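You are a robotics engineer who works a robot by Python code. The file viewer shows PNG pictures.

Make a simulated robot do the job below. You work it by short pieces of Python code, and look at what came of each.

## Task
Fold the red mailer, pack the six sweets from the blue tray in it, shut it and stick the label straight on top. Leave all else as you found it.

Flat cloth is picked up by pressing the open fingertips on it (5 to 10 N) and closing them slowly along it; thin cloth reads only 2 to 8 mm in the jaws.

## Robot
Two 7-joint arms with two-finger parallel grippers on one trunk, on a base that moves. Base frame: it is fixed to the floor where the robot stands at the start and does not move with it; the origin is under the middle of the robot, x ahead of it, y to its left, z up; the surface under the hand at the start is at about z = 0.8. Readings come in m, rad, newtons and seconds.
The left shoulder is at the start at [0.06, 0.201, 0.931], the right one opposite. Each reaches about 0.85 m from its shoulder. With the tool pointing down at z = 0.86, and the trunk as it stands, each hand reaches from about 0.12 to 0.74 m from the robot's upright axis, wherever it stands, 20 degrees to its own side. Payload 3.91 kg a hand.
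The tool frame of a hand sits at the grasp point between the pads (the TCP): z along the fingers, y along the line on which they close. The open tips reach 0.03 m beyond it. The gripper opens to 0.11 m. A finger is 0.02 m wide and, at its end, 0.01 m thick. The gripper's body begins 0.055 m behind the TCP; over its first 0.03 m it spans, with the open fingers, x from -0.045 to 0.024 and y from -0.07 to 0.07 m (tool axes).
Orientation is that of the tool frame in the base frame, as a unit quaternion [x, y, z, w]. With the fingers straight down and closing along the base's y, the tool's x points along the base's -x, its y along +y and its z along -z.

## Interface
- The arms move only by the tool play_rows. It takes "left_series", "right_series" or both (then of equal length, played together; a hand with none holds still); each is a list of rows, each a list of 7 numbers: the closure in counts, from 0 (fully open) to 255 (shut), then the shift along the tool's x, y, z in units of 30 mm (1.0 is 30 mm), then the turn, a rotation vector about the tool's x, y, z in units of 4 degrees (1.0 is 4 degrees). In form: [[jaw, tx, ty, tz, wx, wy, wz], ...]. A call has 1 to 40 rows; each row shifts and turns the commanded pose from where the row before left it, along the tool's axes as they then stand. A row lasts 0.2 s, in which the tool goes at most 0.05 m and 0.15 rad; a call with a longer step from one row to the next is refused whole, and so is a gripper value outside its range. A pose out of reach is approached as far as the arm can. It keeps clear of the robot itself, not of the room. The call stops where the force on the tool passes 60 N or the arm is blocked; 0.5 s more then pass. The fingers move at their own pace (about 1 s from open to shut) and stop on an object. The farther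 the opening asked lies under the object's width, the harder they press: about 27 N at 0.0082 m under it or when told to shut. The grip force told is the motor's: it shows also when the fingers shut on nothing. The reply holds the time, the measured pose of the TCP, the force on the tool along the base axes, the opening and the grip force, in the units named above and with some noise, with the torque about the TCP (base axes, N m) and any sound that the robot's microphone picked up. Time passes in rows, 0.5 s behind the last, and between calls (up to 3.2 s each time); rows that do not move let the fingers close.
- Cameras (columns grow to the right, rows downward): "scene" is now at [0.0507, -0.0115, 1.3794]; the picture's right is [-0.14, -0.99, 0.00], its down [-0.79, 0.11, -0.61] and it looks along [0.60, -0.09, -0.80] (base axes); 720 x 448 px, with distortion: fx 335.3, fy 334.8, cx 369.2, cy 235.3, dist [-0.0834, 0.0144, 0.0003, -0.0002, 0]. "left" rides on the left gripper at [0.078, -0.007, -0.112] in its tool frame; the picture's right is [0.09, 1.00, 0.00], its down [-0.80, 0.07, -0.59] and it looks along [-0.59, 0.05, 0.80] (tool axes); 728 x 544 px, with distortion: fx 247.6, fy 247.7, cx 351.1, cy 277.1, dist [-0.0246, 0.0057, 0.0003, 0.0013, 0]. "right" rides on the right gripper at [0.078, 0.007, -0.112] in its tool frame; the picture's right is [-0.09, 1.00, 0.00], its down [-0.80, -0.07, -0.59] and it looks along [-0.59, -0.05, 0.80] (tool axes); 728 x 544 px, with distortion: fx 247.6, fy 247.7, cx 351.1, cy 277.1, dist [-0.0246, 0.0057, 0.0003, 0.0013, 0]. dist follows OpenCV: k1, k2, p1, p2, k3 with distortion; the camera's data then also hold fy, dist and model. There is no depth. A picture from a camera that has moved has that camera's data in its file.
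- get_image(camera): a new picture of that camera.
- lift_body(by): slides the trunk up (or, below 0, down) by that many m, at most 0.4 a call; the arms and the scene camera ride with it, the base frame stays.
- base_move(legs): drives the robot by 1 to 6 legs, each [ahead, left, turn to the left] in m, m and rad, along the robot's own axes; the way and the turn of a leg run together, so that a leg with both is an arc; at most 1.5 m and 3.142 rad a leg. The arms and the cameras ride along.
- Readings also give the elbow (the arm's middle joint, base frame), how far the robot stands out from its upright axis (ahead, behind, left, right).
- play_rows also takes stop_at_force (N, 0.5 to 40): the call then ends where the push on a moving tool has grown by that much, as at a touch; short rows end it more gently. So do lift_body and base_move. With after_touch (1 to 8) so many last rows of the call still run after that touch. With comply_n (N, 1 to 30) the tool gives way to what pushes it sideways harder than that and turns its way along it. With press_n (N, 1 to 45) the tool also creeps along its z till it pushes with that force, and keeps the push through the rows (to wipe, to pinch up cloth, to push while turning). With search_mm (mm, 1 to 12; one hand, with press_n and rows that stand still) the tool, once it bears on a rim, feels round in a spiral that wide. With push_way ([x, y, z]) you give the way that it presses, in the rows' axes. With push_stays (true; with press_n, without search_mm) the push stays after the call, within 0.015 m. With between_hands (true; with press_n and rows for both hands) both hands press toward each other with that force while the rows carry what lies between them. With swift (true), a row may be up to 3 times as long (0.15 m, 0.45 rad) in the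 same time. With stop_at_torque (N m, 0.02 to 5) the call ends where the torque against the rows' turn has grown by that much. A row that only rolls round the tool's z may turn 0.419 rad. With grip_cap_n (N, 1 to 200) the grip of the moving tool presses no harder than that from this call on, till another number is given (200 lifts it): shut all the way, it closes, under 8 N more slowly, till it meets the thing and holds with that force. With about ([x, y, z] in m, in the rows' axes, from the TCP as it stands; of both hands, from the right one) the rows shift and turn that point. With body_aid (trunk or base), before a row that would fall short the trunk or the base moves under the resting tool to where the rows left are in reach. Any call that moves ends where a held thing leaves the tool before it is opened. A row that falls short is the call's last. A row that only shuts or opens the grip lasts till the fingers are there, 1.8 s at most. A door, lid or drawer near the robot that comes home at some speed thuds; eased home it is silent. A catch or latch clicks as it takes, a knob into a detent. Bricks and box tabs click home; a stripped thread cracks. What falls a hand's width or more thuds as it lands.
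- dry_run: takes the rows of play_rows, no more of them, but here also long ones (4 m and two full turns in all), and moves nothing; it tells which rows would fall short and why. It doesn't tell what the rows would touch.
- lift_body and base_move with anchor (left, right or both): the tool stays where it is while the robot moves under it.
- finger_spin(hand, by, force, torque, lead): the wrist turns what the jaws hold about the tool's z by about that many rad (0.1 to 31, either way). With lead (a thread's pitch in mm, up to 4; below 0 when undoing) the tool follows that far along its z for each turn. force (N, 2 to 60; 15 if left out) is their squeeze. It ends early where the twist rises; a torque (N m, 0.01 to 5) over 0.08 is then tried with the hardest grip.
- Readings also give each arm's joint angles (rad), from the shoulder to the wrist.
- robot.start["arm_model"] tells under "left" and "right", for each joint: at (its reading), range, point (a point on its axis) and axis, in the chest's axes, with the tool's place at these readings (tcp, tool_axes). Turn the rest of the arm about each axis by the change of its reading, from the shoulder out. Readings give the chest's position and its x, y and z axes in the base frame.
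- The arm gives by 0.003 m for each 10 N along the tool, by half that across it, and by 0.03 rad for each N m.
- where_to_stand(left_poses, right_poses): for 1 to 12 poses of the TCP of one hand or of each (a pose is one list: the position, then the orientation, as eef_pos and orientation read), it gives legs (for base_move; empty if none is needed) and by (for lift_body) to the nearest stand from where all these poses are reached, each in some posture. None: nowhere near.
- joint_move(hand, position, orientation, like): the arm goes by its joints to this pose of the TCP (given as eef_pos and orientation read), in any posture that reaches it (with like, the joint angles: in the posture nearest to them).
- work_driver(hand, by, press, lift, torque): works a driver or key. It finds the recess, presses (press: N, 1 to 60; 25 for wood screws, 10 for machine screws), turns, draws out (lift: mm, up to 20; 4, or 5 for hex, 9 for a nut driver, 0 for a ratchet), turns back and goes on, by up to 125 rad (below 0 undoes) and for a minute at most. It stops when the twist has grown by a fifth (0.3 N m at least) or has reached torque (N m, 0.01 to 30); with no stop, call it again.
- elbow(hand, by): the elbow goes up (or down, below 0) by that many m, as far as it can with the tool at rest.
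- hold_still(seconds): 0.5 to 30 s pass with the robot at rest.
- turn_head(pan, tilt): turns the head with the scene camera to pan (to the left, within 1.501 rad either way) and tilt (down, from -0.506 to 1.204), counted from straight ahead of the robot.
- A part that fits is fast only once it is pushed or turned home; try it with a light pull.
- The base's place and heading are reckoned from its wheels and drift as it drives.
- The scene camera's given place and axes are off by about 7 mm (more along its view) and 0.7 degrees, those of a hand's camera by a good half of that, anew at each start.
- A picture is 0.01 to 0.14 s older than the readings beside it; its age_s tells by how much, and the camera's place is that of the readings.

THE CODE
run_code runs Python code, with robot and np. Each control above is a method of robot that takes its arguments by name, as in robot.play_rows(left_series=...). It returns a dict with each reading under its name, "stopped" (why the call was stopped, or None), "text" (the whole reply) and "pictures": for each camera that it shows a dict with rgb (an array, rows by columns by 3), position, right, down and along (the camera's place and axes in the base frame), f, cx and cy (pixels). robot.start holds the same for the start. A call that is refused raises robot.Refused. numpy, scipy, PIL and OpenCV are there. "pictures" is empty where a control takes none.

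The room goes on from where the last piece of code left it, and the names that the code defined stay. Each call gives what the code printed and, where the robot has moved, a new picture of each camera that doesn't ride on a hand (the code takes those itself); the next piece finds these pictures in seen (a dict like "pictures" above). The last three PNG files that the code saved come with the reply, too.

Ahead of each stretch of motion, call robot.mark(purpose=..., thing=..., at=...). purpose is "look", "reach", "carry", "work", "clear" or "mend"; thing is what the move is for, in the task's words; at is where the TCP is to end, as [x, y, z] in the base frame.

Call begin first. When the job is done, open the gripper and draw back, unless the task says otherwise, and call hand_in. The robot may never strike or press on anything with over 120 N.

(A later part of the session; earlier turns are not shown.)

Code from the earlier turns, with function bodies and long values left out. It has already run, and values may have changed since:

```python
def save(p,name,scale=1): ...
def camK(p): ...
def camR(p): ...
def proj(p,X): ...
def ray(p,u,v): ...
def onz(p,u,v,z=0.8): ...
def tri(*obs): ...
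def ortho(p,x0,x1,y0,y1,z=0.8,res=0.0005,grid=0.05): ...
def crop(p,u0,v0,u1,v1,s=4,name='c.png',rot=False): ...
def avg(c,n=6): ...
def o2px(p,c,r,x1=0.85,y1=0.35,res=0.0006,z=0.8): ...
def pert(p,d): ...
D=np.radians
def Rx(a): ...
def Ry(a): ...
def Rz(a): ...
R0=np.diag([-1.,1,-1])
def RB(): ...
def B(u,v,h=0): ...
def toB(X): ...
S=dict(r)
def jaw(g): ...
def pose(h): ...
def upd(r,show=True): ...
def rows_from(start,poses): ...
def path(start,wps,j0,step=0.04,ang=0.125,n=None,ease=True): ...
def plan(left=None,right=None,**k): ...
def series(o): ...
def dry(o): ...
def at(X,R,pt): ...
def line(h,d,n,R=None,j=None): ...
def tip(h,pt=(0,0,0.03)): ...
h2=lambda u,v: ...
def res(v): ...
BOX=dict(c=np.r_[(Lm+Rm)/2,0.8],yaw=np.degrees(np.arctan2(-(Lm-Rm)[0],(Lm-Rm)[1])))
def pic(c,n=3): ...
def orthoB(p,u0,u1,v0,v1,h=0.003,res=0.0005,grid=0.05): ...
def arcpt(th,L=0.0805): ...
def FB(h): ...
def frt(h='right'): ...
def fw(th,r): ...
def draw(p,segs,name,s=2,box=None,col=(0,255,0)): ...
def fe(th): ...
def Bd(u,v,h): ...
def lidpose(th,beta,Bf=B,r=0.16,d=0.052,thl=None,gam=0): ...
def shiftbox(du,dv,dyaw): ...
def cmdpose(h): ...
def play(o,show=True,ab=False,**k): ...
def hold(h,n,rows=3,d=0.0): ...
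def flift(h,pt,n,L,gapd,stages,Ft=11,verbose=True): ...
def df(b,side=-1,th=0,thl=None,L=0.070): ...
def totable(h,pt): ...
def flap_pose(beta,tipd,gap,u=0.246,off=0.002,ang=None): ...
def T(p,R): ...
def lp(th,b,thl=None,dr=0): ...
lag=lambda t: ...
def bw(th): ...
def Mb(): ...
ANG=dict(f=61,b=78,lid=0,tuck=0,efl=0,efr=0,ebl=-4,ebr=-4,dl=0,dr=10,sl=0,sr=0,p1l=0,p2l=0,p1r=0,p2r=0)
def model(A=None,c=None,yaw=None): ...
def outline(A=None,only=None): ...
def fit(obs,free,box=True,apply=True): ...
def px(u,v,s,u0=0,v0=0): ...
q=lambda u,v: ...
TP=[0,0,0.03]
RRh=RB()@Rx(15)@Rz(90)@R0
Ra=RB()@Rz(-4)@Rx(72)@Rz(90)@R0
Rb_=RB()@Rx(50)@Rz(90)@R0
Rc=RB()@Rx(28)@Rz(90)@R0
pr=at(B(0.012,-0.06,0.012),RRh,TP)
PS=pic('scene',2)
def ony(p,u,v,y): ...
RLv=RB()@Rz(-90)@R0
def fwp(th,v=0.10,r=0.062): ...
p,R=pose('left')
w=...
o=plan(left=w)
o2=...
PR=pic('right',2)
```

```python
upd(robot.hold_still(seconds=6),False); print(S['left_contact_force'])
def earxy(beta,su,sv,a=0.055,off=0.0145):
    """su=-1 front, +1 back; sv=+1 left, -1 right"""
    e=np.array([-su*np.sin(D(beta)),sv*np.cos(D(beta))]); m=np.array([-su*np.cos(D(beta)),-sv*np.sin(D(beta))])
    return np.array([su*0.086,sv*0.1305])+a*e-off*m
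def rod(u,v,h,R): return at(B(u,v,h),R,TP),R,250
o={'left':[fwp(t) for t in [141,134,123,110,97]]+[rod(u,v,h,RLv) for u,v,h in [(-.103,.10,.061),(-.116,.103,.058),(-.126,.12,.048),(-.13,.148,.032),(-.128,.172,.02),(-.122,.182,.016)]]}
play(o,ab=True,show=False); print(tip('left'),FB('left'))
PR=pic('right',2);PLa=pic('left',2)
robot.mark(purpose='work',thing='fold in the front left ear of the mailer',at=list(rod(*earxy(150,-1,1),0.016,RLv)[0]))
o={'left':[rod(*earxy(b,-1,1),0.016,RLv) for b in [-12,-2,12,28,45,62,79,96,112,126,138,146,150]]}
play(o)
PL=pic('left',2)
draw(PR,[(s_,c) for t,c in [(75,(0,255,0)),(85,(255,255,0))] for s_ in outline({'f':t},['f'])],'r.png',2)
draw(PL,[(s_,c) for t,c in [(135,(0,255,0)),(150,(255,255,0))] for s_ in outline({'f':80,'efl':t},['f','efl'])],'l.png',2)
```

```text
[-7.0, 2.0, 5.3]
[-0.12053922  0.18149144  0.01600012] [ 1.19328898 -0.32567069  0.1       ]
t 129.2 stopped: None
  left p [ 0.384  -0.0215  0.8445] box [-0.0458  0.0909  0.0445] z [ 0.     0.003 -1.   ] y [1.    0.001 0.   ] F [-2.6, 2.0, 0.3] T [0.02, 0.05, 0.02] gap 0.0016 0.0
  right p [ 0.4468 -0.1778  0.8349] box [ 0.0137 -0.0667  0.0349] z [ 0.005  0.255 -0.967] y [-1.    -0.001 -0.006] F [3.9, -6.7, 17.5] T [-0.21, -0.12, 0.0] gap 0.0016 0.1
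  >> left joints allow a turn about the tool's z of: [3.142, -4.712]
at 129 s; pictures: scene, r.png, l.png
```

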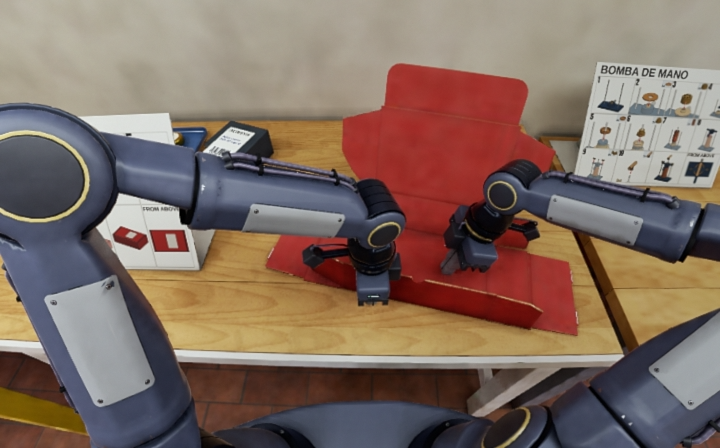

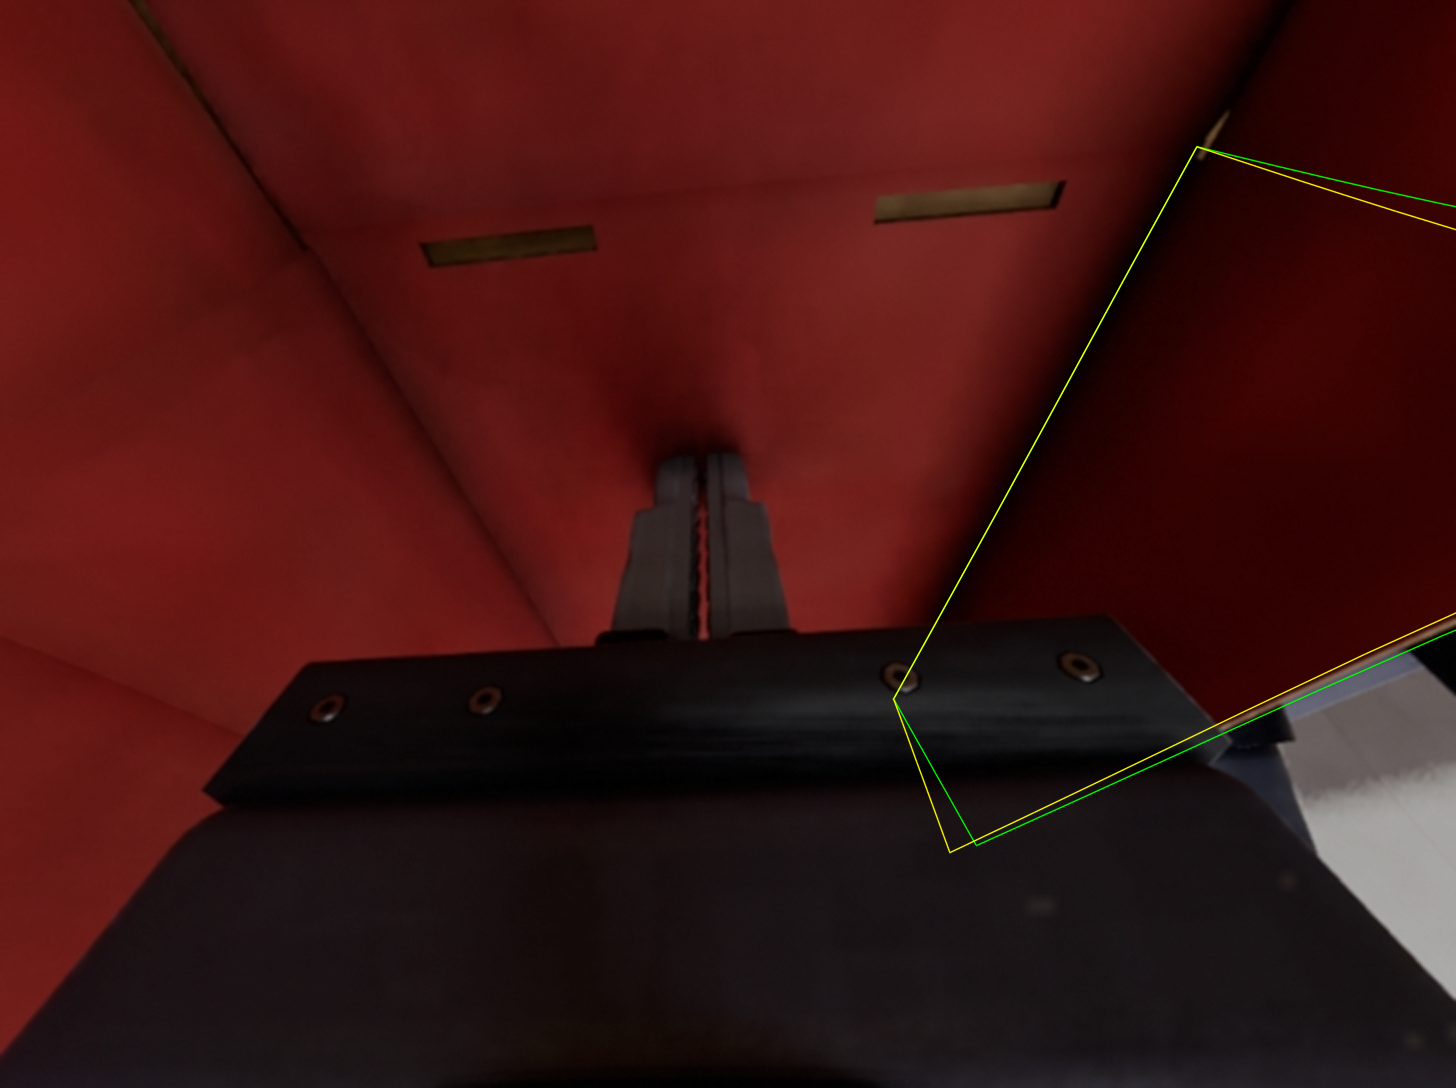

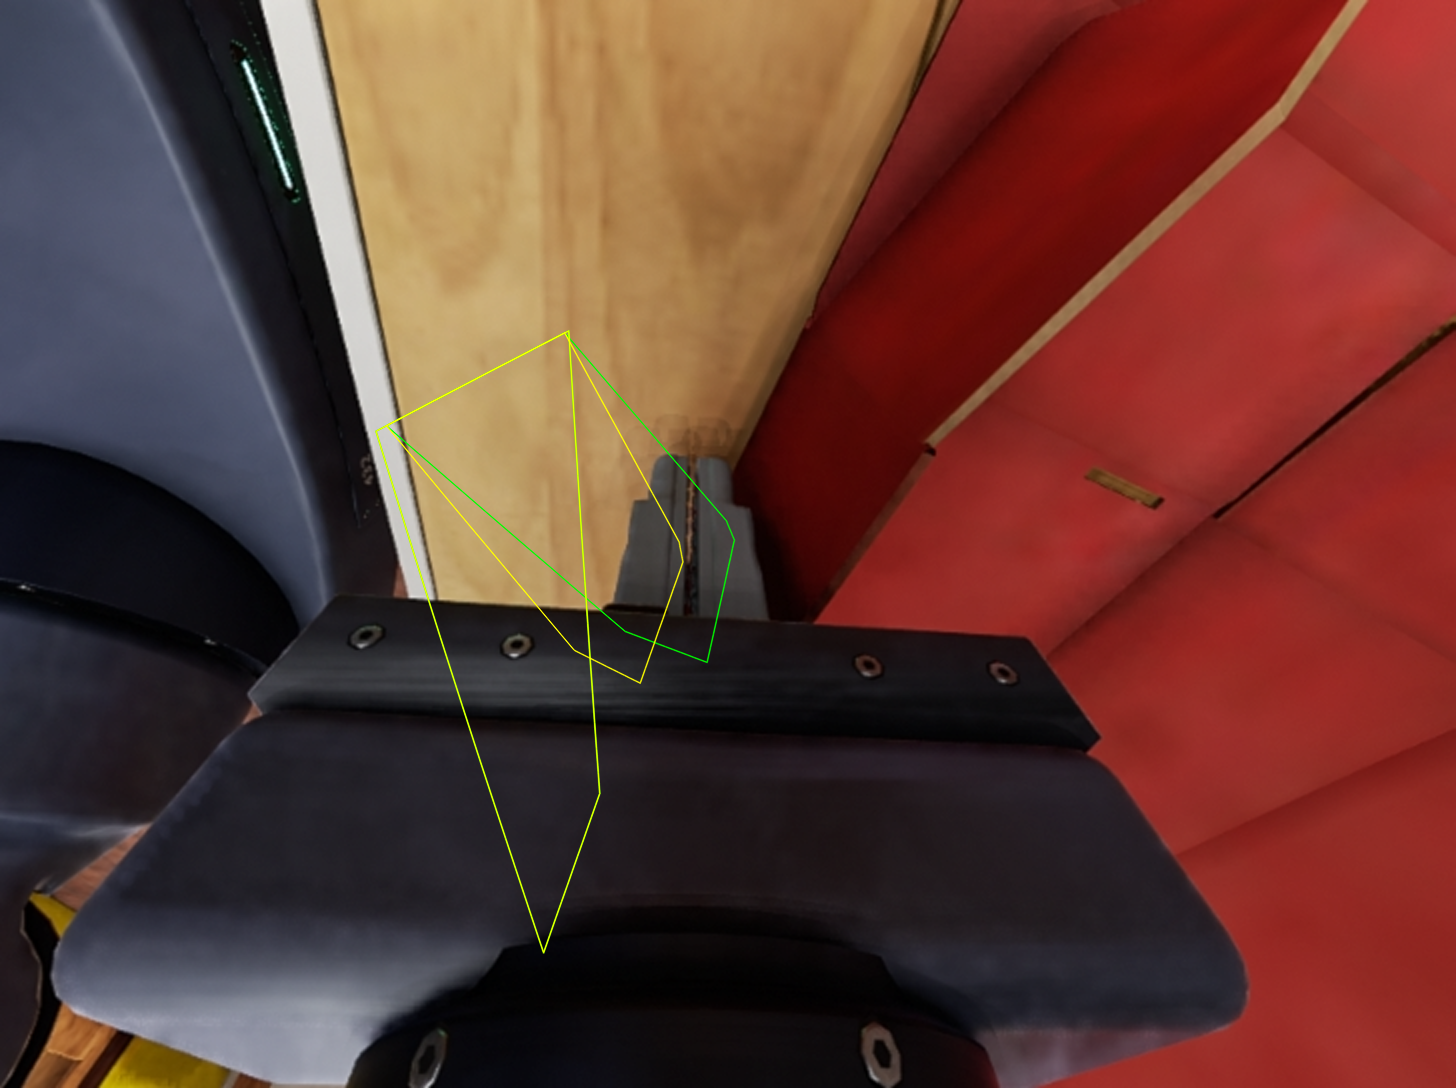

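```python
PS=pic('scene',3);PR=pic('right',2)
crop(PS,240,50,620,360,4,'c.png'); save(PR,'r.png',2)
```

```text
at 129 s; pictures: c.png, r.png
```

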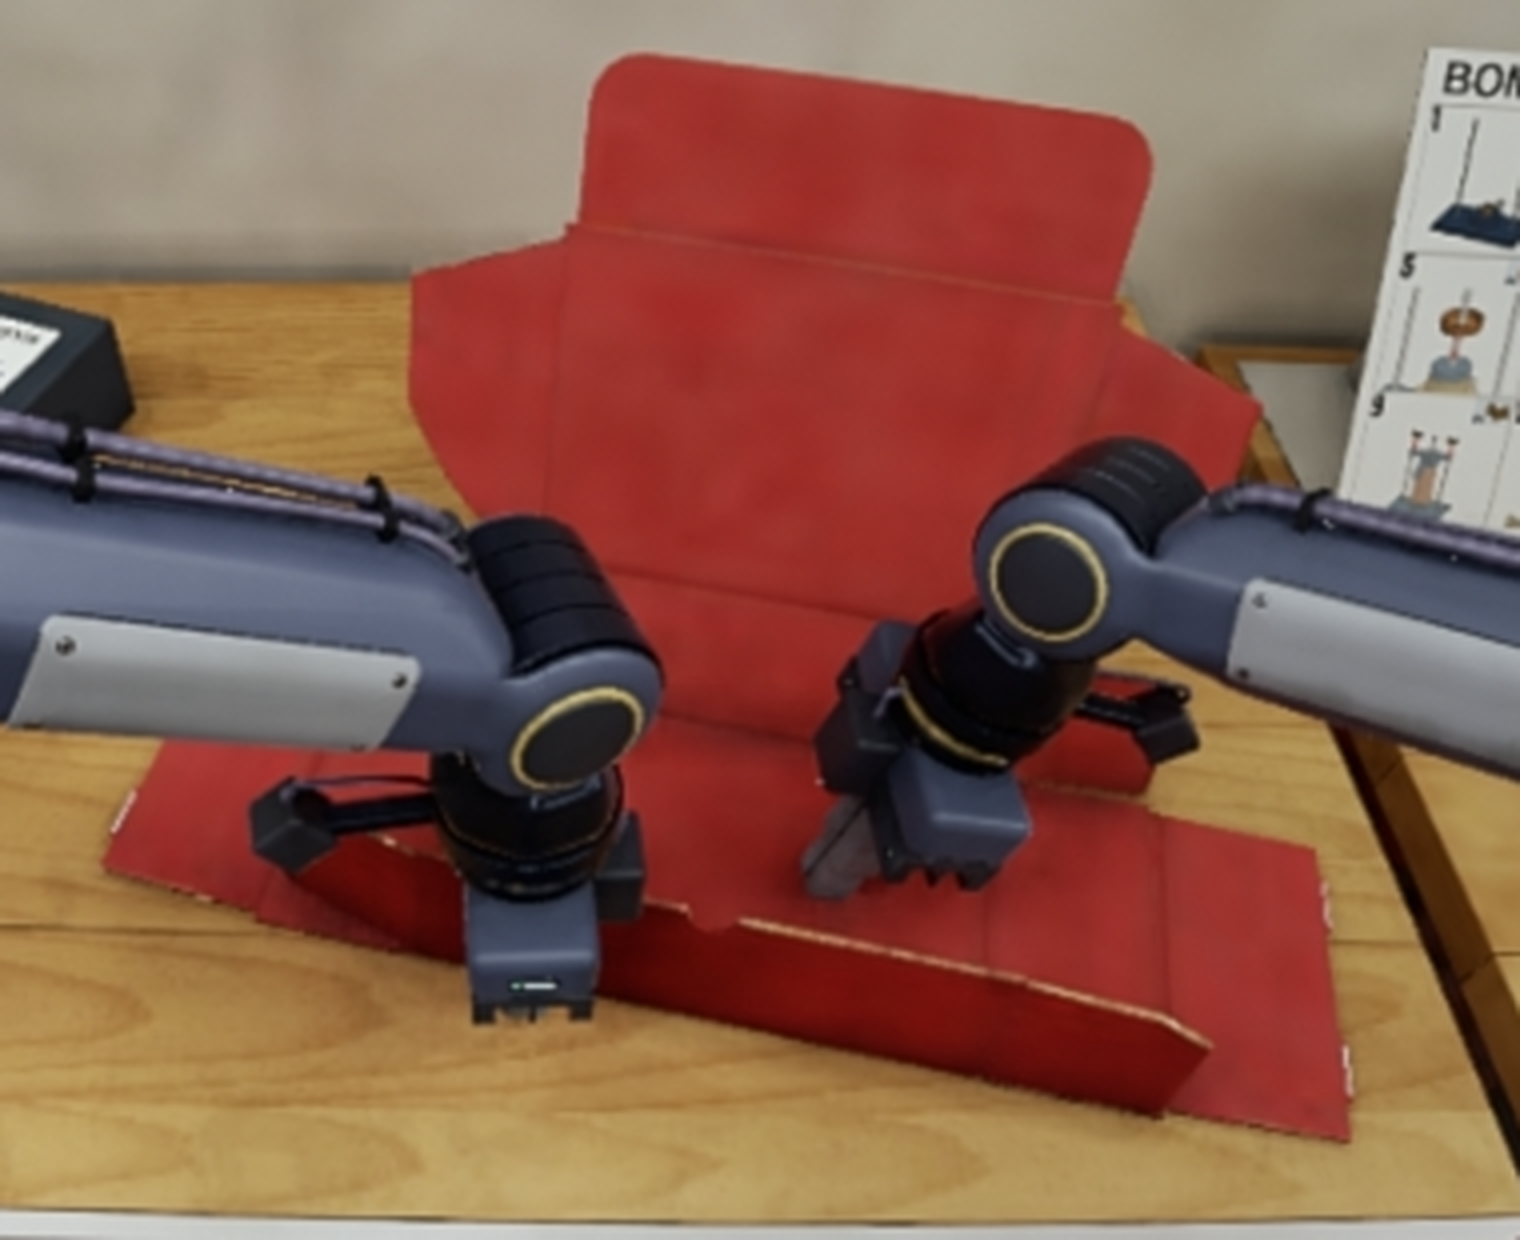

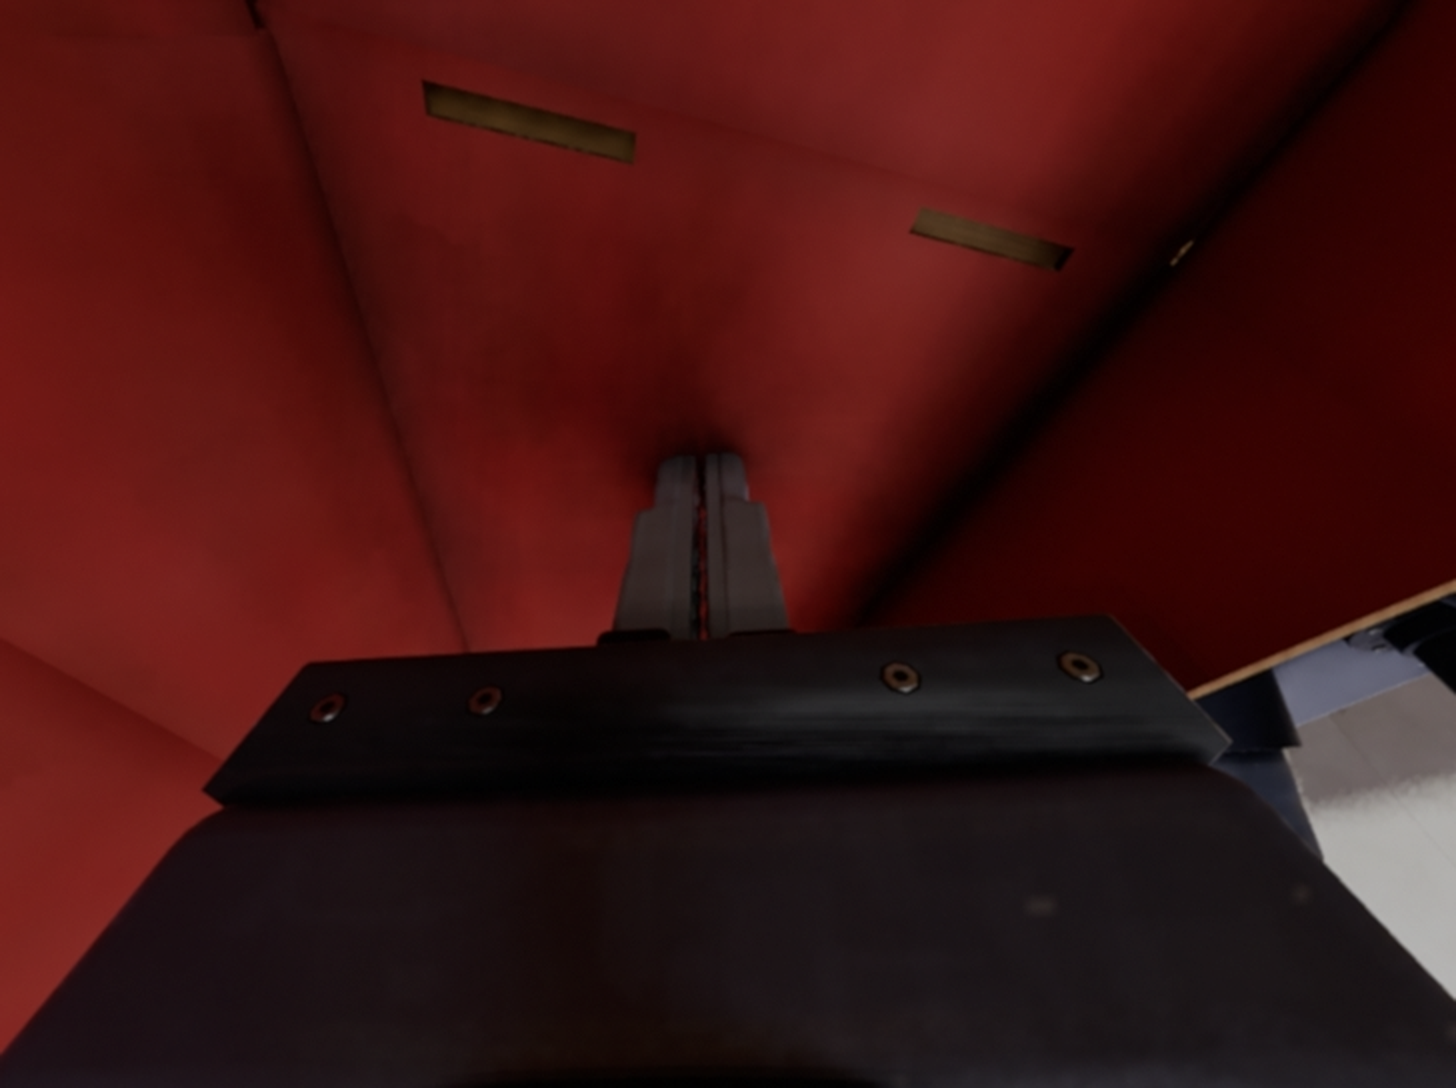

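```python
OLD=dict(c=BOX['c'].copy(),yaw=BOX['yaw'])
BOX['yaw']-=18
q=lambda u,v:px(u,v,4,240,50); q2=lambda u,v:px(u,v,2)
ANG['f']=92
fit([(PR,'slotr',3,*q2(424,97)),(PR,'slotr',2,*q2(635,148)),(PR,'slotr',1,*q2(915,221)),(PR,'slotr',0,*q2(1067,258)),
     (PL,'slotl',2,*q2(1091,472)),(PL,'slotl',3,*q2(1159,502)),(PL,'f',2,*q2(927,448)),(PL,'efl',4,*q2(1281,113)),
     (PS,'lid',2,*q(568,224)),(PS,'lid',1,*q(1122,304)),(PS,'dl',6,*q(412,273)),(PS,'dr',6,*q(1259,404)),(PS,'efr',3,*q(1211,1045)),(PS,'efr',4,*q(1166,1017)),
     (PS,'ir',1,*q(1350,1141)),(PS,'ir',2,*q(1314,848)),(PS,'il',1,*q(105,868))],['f','b','lid','efl','efr'])
print(BOX,tip('left'),tip('right'))
draw(PL,outline(),'l.png',2); draw(PS,outline(),'a.png',3,(220,40,660,360))
```

```text
{'f': np.float64(95.1), 'b': np.float64(75.9), 'lid': np.float64(-6.3), 'efl': np.float64(20.7), 'efr': np.float64(-3.3)} [ 0.0293 -0.0109  1.8645] res [ 1.2  0.4  1.  -1.   0.8 -3.9  1.5 -3.1  0.9 -2.1  3.9 -0.6 -0.8 -0.1
  2.7 -0.5 -0.6  2.  -2.2  1.6 -1.  -0.3 -0.5 -2.6  1.1  0.   0.2 -0.2
  0.  -1.8 -1.2 -0.5 -1.   2.7]
{'c': array([ 0.46102014, -0.12222448,  0.8       ]), 'yaw': np.float64(-14.90646781949382)} [-0.10036149  0.07760375  0.01450012] [-0.00141878 -0.04996211  0.00589434]
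at 129 s; pictures: l.png, a.png
```

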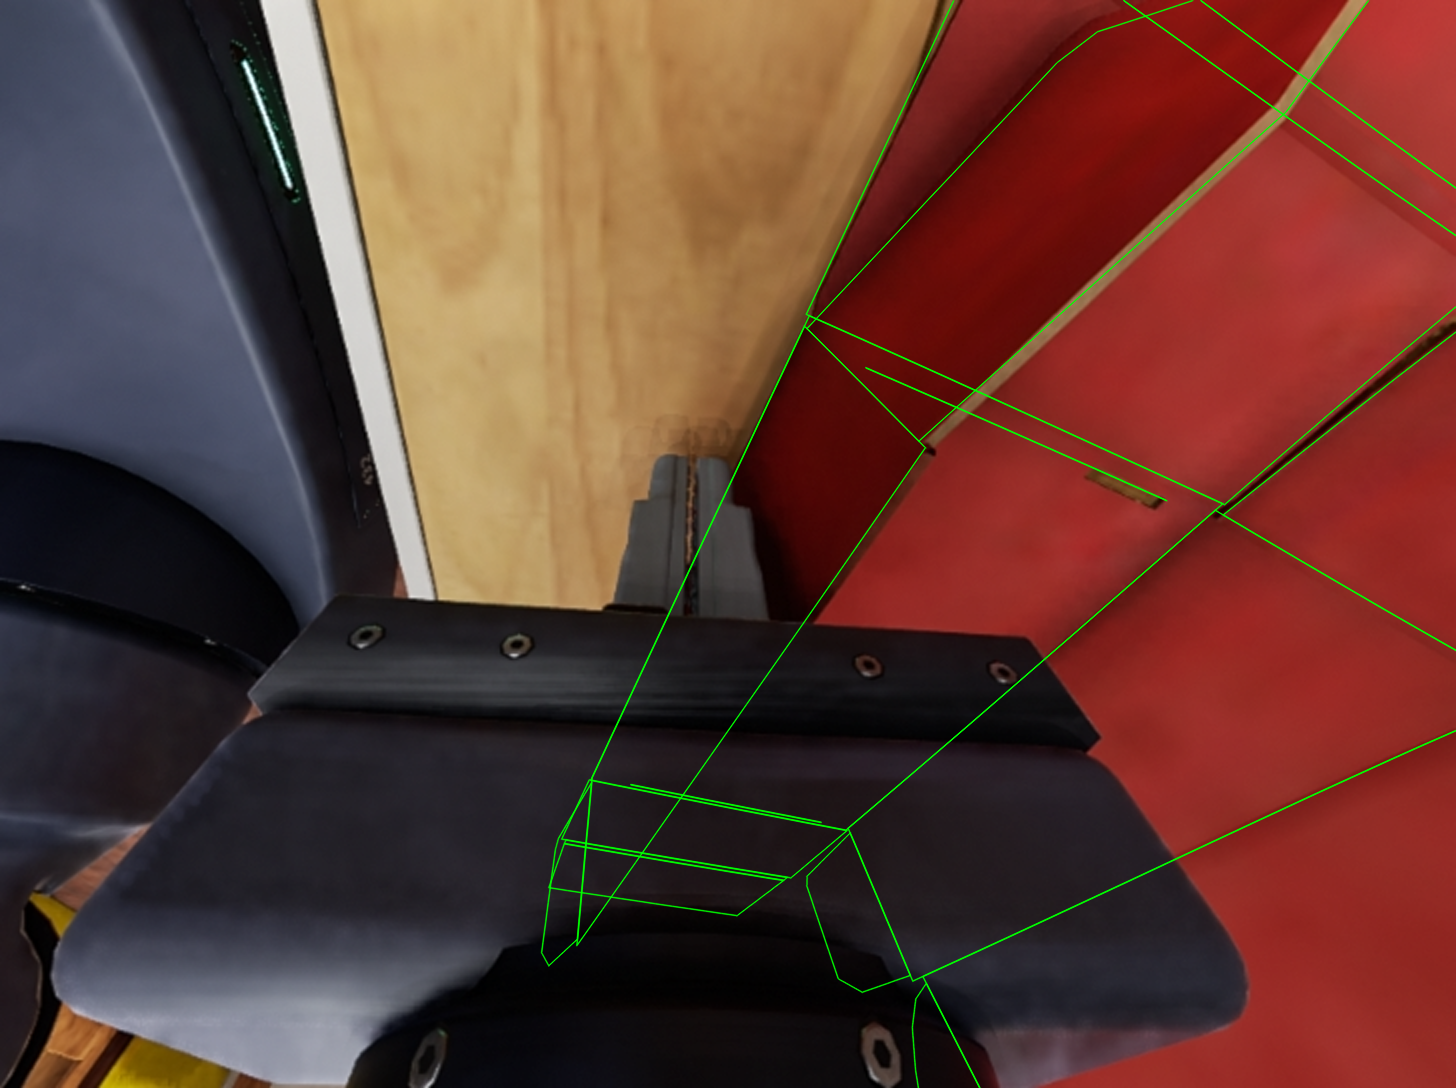

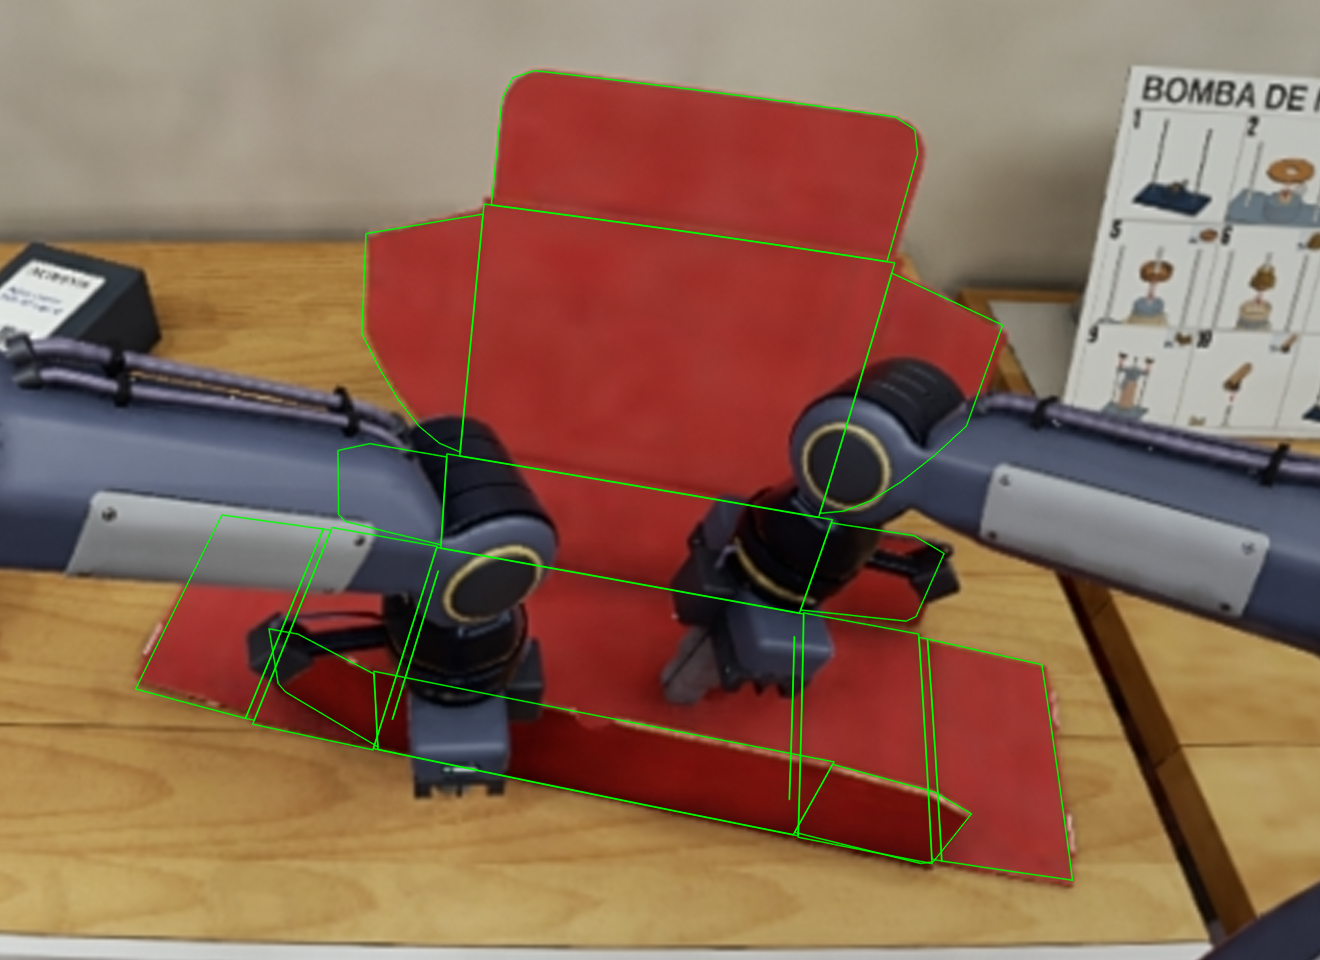

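```python
def Rrod(sv,tilt,lean=0,yaw=0):
    # sv=+1 left hand (leans to +v), lean>0: top toward -u ; yaw turns the lean direction toward -u
    return RB()@Rz(sv*yaw)@Ry(-lean)@Rx(-sv*tilt)@Rz(-sv*90)@R0
Rs=Rrod(1,30,8); print(RB().T@Rs[:,2])
robot.mark(purpose='mend',thing='front left ear of the mailer (it did not fold)',at=list(rod(-0.105,0.205,0.022,Rs)[0]))
p,R=pose('left')
w=[(p+RB()@[-0.022,0.004,0.004],R,250),rod(-0.13,0.14,0.024,Rrod(1,15,4)),rod(-0.112,0.2,0.022,Rs)]
o=plan(left=w,step=0.025); play(o,ab=True,show=False)
RRh=Rrod(-1,15)
p,R=pose('right'); pr=at(B(0.0,-0.03,0.011),RRh,TP)
robot.mark(purpose='mend',thing='hold the mailer base with spread fingers',at=list(pr))
o=plan(right=[(p+[0,0,0.012],R,200),(pr+[0,0,0.006],RRh,jaw(0.098)),(pr,RRh,jaw(0.098))],step=0.01); o['right']+=o['right'][-1:]
play(o,ab=True,show=False)
hold('right',24,5,max(0,tip('right')[2]-0.007))
PL=pic('left',2);PR=pic('right',2);PS=pic('scene',2)
draw(PL,outline({'f':82,'efl':10}),'l.png',2);draw(PR,outline({'f':82,'efl':10}),'r.png',2); print(tip('left'),S['left_elbow'],S['right_elbow'])
```

```text
[ 0.12052744 -0.5        -0.8575973 ]
hold right [-0.0018 -0.0304  0.0052] [-2.  -3.8 26.1]
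[-0.11255093  0.20042283  0.02297406] [0.1993, 0.3748, 1.2059] [0.2398, -0.4244, 1.1448]
at 134 s; pictures: scene, l.png, r.png
```

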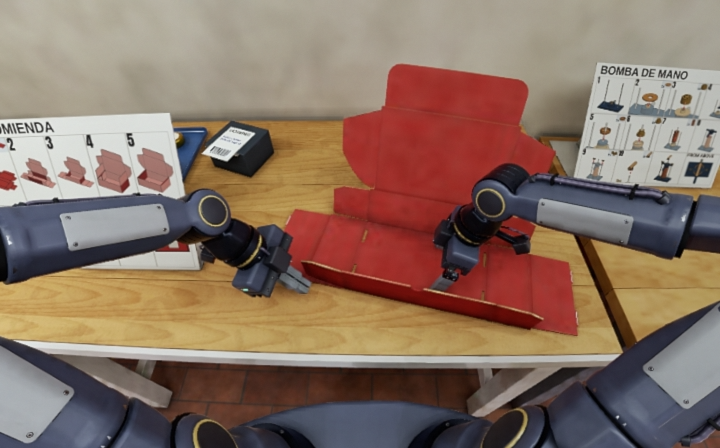

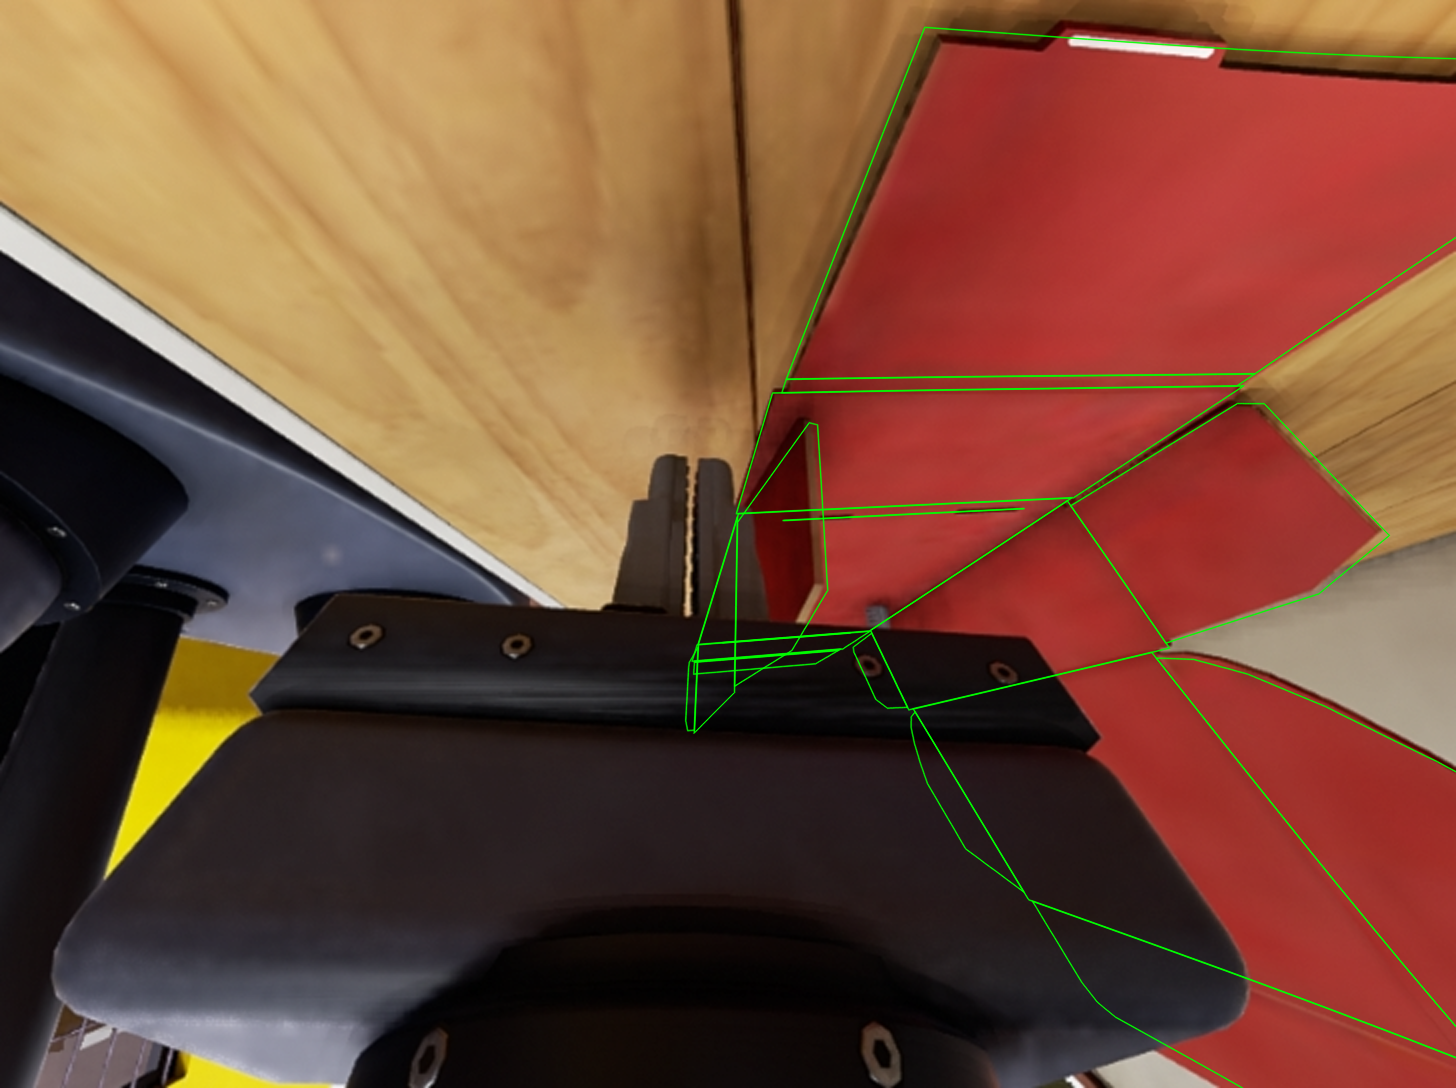

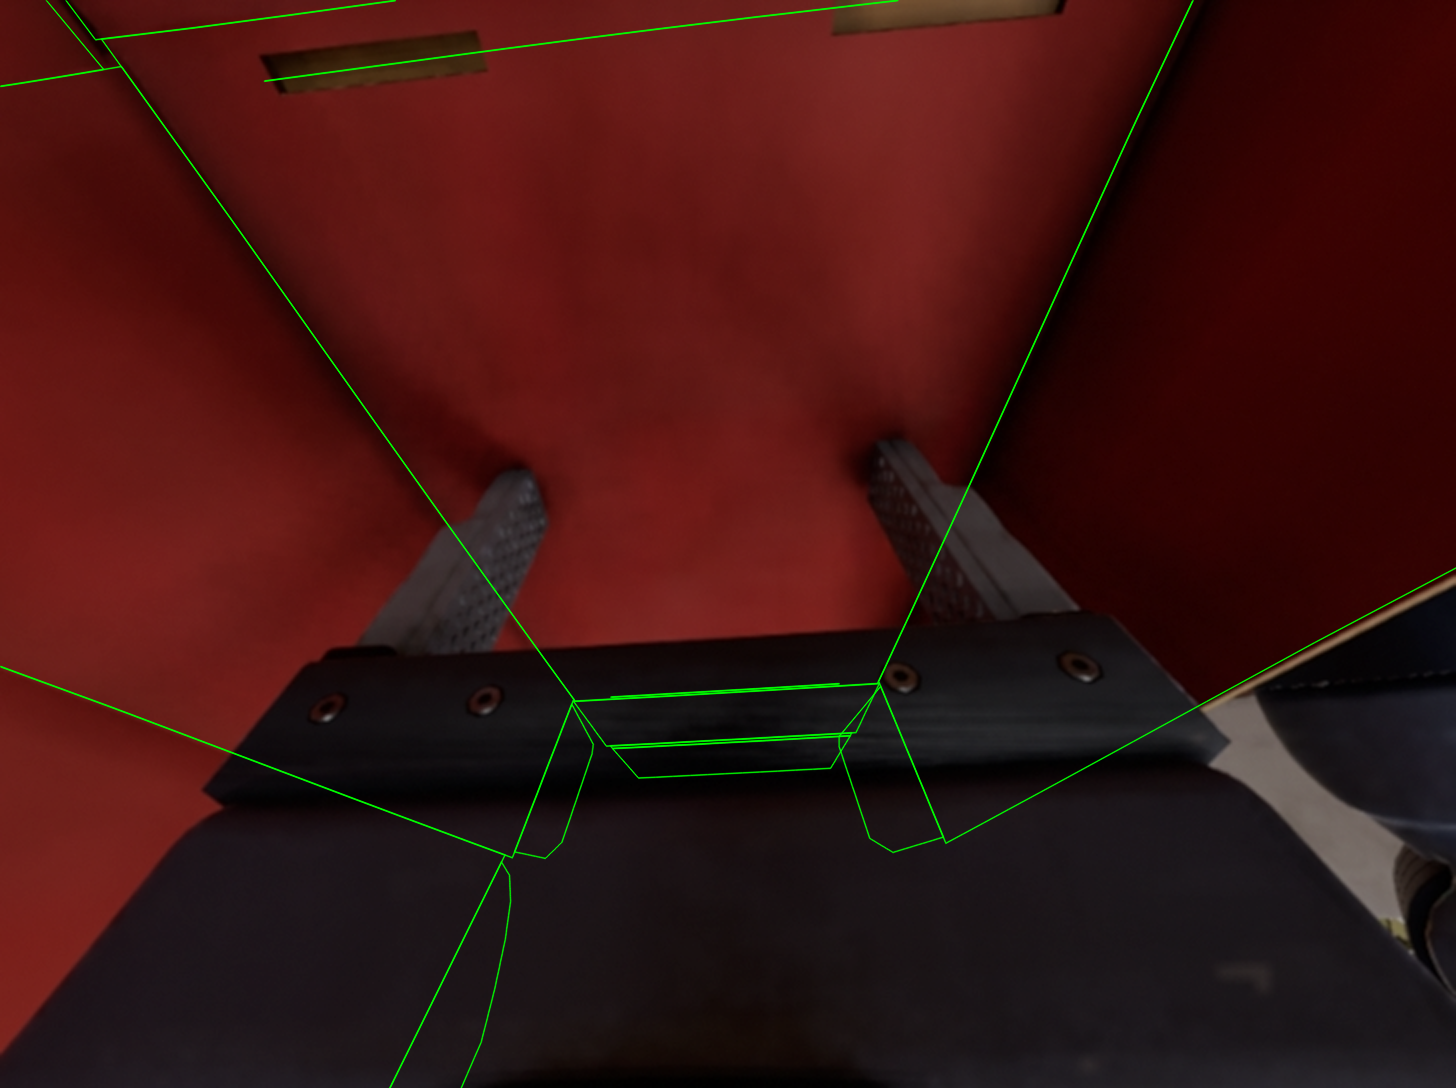

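```python
shiftbox(0,0,-0.6)
def earpose(beta,su,sv,thw,R,a=0.066,b=0.02,gapd=0.0):
    """fingertip (closed) against the ear's outer face"""
    U,V,Z=np.eye(3); C,Sn=np.cos(D(thw)),np.sin(D(thw)); w=su*C*U+Sn*Z; n=-su*Sn*U+C*Z
    e=sv*np.cos(D(beta))*V+np.sin(D(beta))*n; m=-sv*np.sin(D(beta))*V+np.cos(D(beta))*n
    Rb=RB().T@R; off=abs(m@Rb[:,0])*0.01+abs(m@Rb[:,1])*0.0095+0.0015+gapd
    X=np.array([su*.086,sv*.1305,.0015])+b*w+a*e-off*m
    return at(B(*X),R,TP),R,250
def fe_l(b,**k): return earpose(b,-1,1,78,Rrod(1,30,np.interp(b,[30,100],[8,0])),**k)
robot.mark(purpose='work',thing='fold in the front left ear of the mailer',at=list(fe_l(145)[0]))
r=play({'left':[fe_l(b) for b in [-2,4,10,16,22,28,34,40,46]]},stop_at_force=5,show=False); print(tip('left'),FB('left'),FB('right'))
if not r['stopped']:
    play({'left':[fe_l(b) for b in [53,66,80,94,108,120,131,139,144,146]]},show=False); print(tip('left'),FB('left'),FB('right'))
PL=pic('left',2)
draw(PL,[(s_,c) for t,c in [(130,(0,255,0)),(145,(255,255,0))] for s_ in outline({'f':78,'efl':t},['f','efl','slotl'])],'l.png',2)
```

```text
{'c': array([ 0.46102014, -0.12222448,  0.8       ]), 'yaw': np.float64(-15.50646781949382)}
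[-0.05492028  0.18613073  0.03090374] [-0.65836431  0.12867179 -0.6       ] [-1.48443976 -5.49694812 23.7       ]
[-0.04312243  0.08163578  0.02960635] [1.22094386 1.58407578 0.2       ] [-1.95008402 -5.31480689 22.1       ]
at 140 s; pictures: scene, l.png
```

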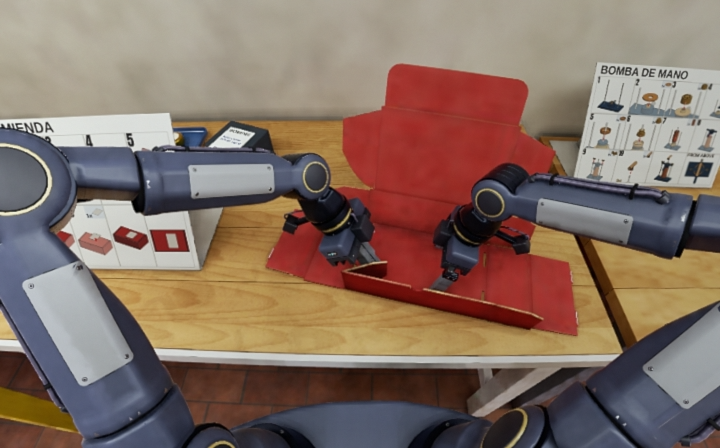

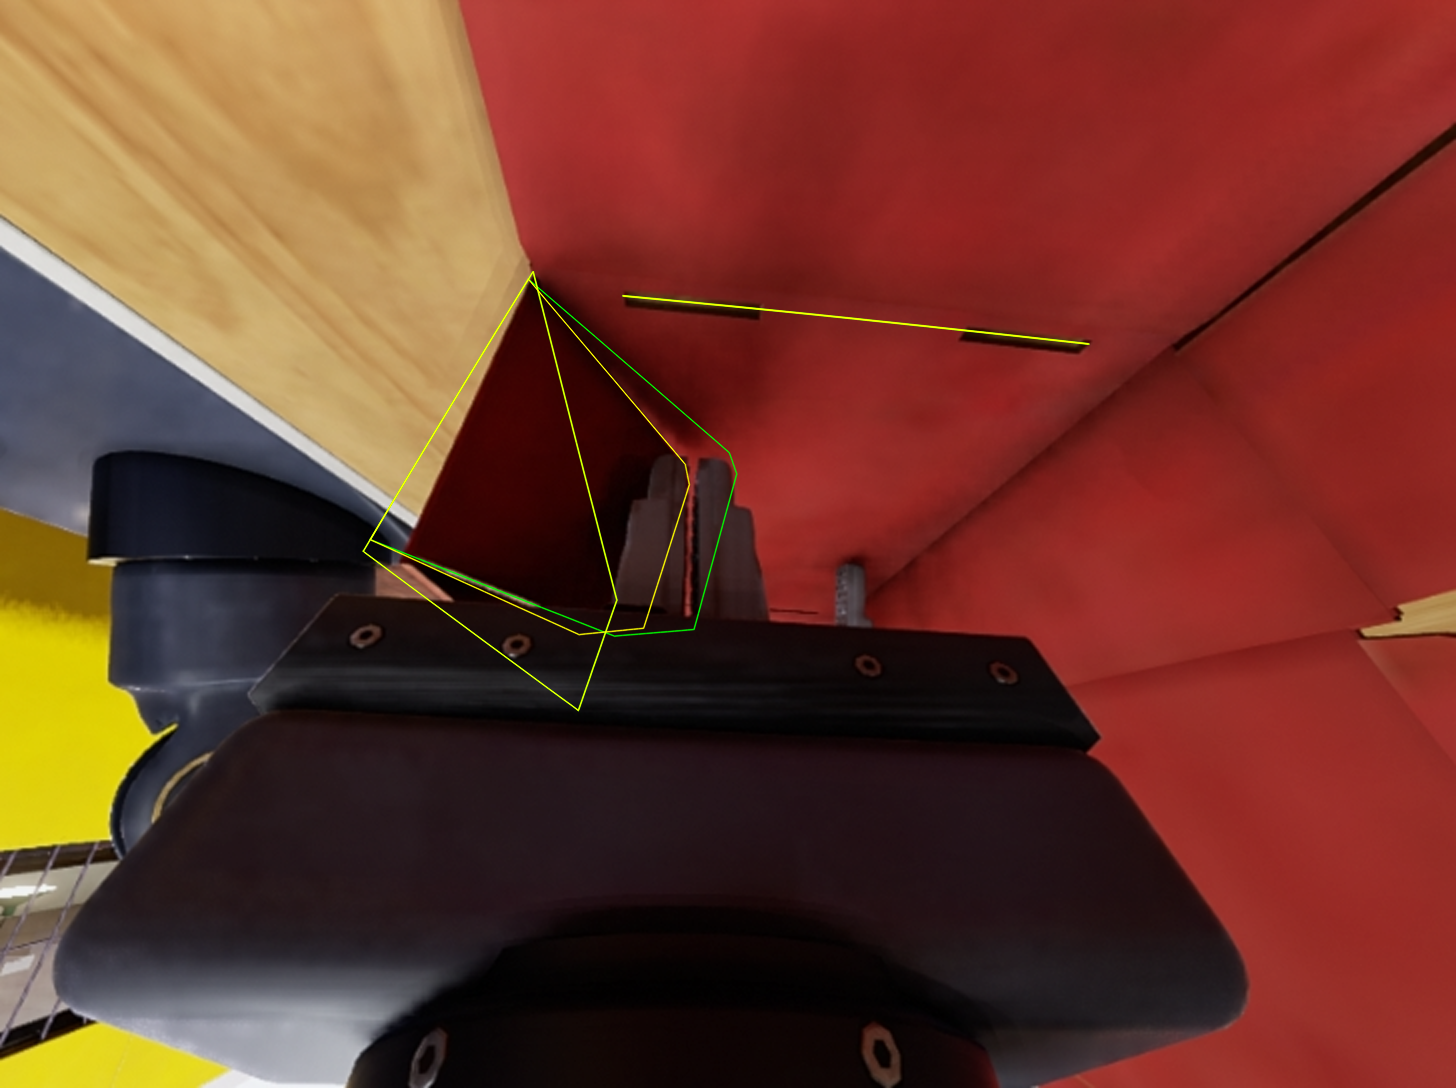

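```python
print('holder',onz(PS,251,176,0.8),onz(PS,273,152,0.8),onz(PS,213,165,0.8))
upd(robot.hold_still(seconds=1.5),False)
def be(sv,b,**k): return earpose(b,1,sv,73,Rrod(sv,33,np.interp(b,[0,70],[-8,0]),np.interp(b,[60,145],[0,33])),**k)
Rb0=Rrod(1,33,-8)
ps=[fe_l(b,gapd=g) for b,g in [(142,0),(130,.001),(114,.002),(97,.003),(82,.005)]]
w=[rod(-0.022,0.178,0.03,Rrod(1,31)),rod(0.05,0.228,0.026,Rrod(1,33,-4)),rod(0.108,0.234,0.023,Rb0),rod(0.125,0.218,0.022,Rb0),be(1,-14,gapd=0.003)]
ps+=path(ps[-1][:2],w,250,step=0.026)[1:]
o={'left':ps}; o2={'left':[be(1,b) for b in [-8,-2,4,10,17,24,31,38,45]]}; o3={'left':[be(1,b) for b in [53,66,80,94,108,120,131,139,144,146]]}
dry({'left':ps[::2]+o2['left']+o3['left']})
robot.mark(purpose='reach',thing='back left ear of the mailer',at=list(ps[-1][0]))
play(o,show=False); print(tip('left'),FB('left'),S['left_elbow'])
PL=pic('left',2);PS=pic('scene',2)
ANG.update(f=80,efl=80)
draw(PL,outline(),'l.png',2);draw(PS,outline(),'a.png',3,(220,40,660,360))
```

```text
holder [0.74036826 0.27008474 0.8       ] [0.83489263 0.22846563 0.8       ] [0.7881618  0.38099346 0.8       ]
every row is in reach
[0.12109965 0.19183437 0.01066781] [-0.9045538   0.26792242  0.4       ] [0.4074, 0.2683, 1.0591]
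at 145 s; pictures: scene, l.png, a.png
```

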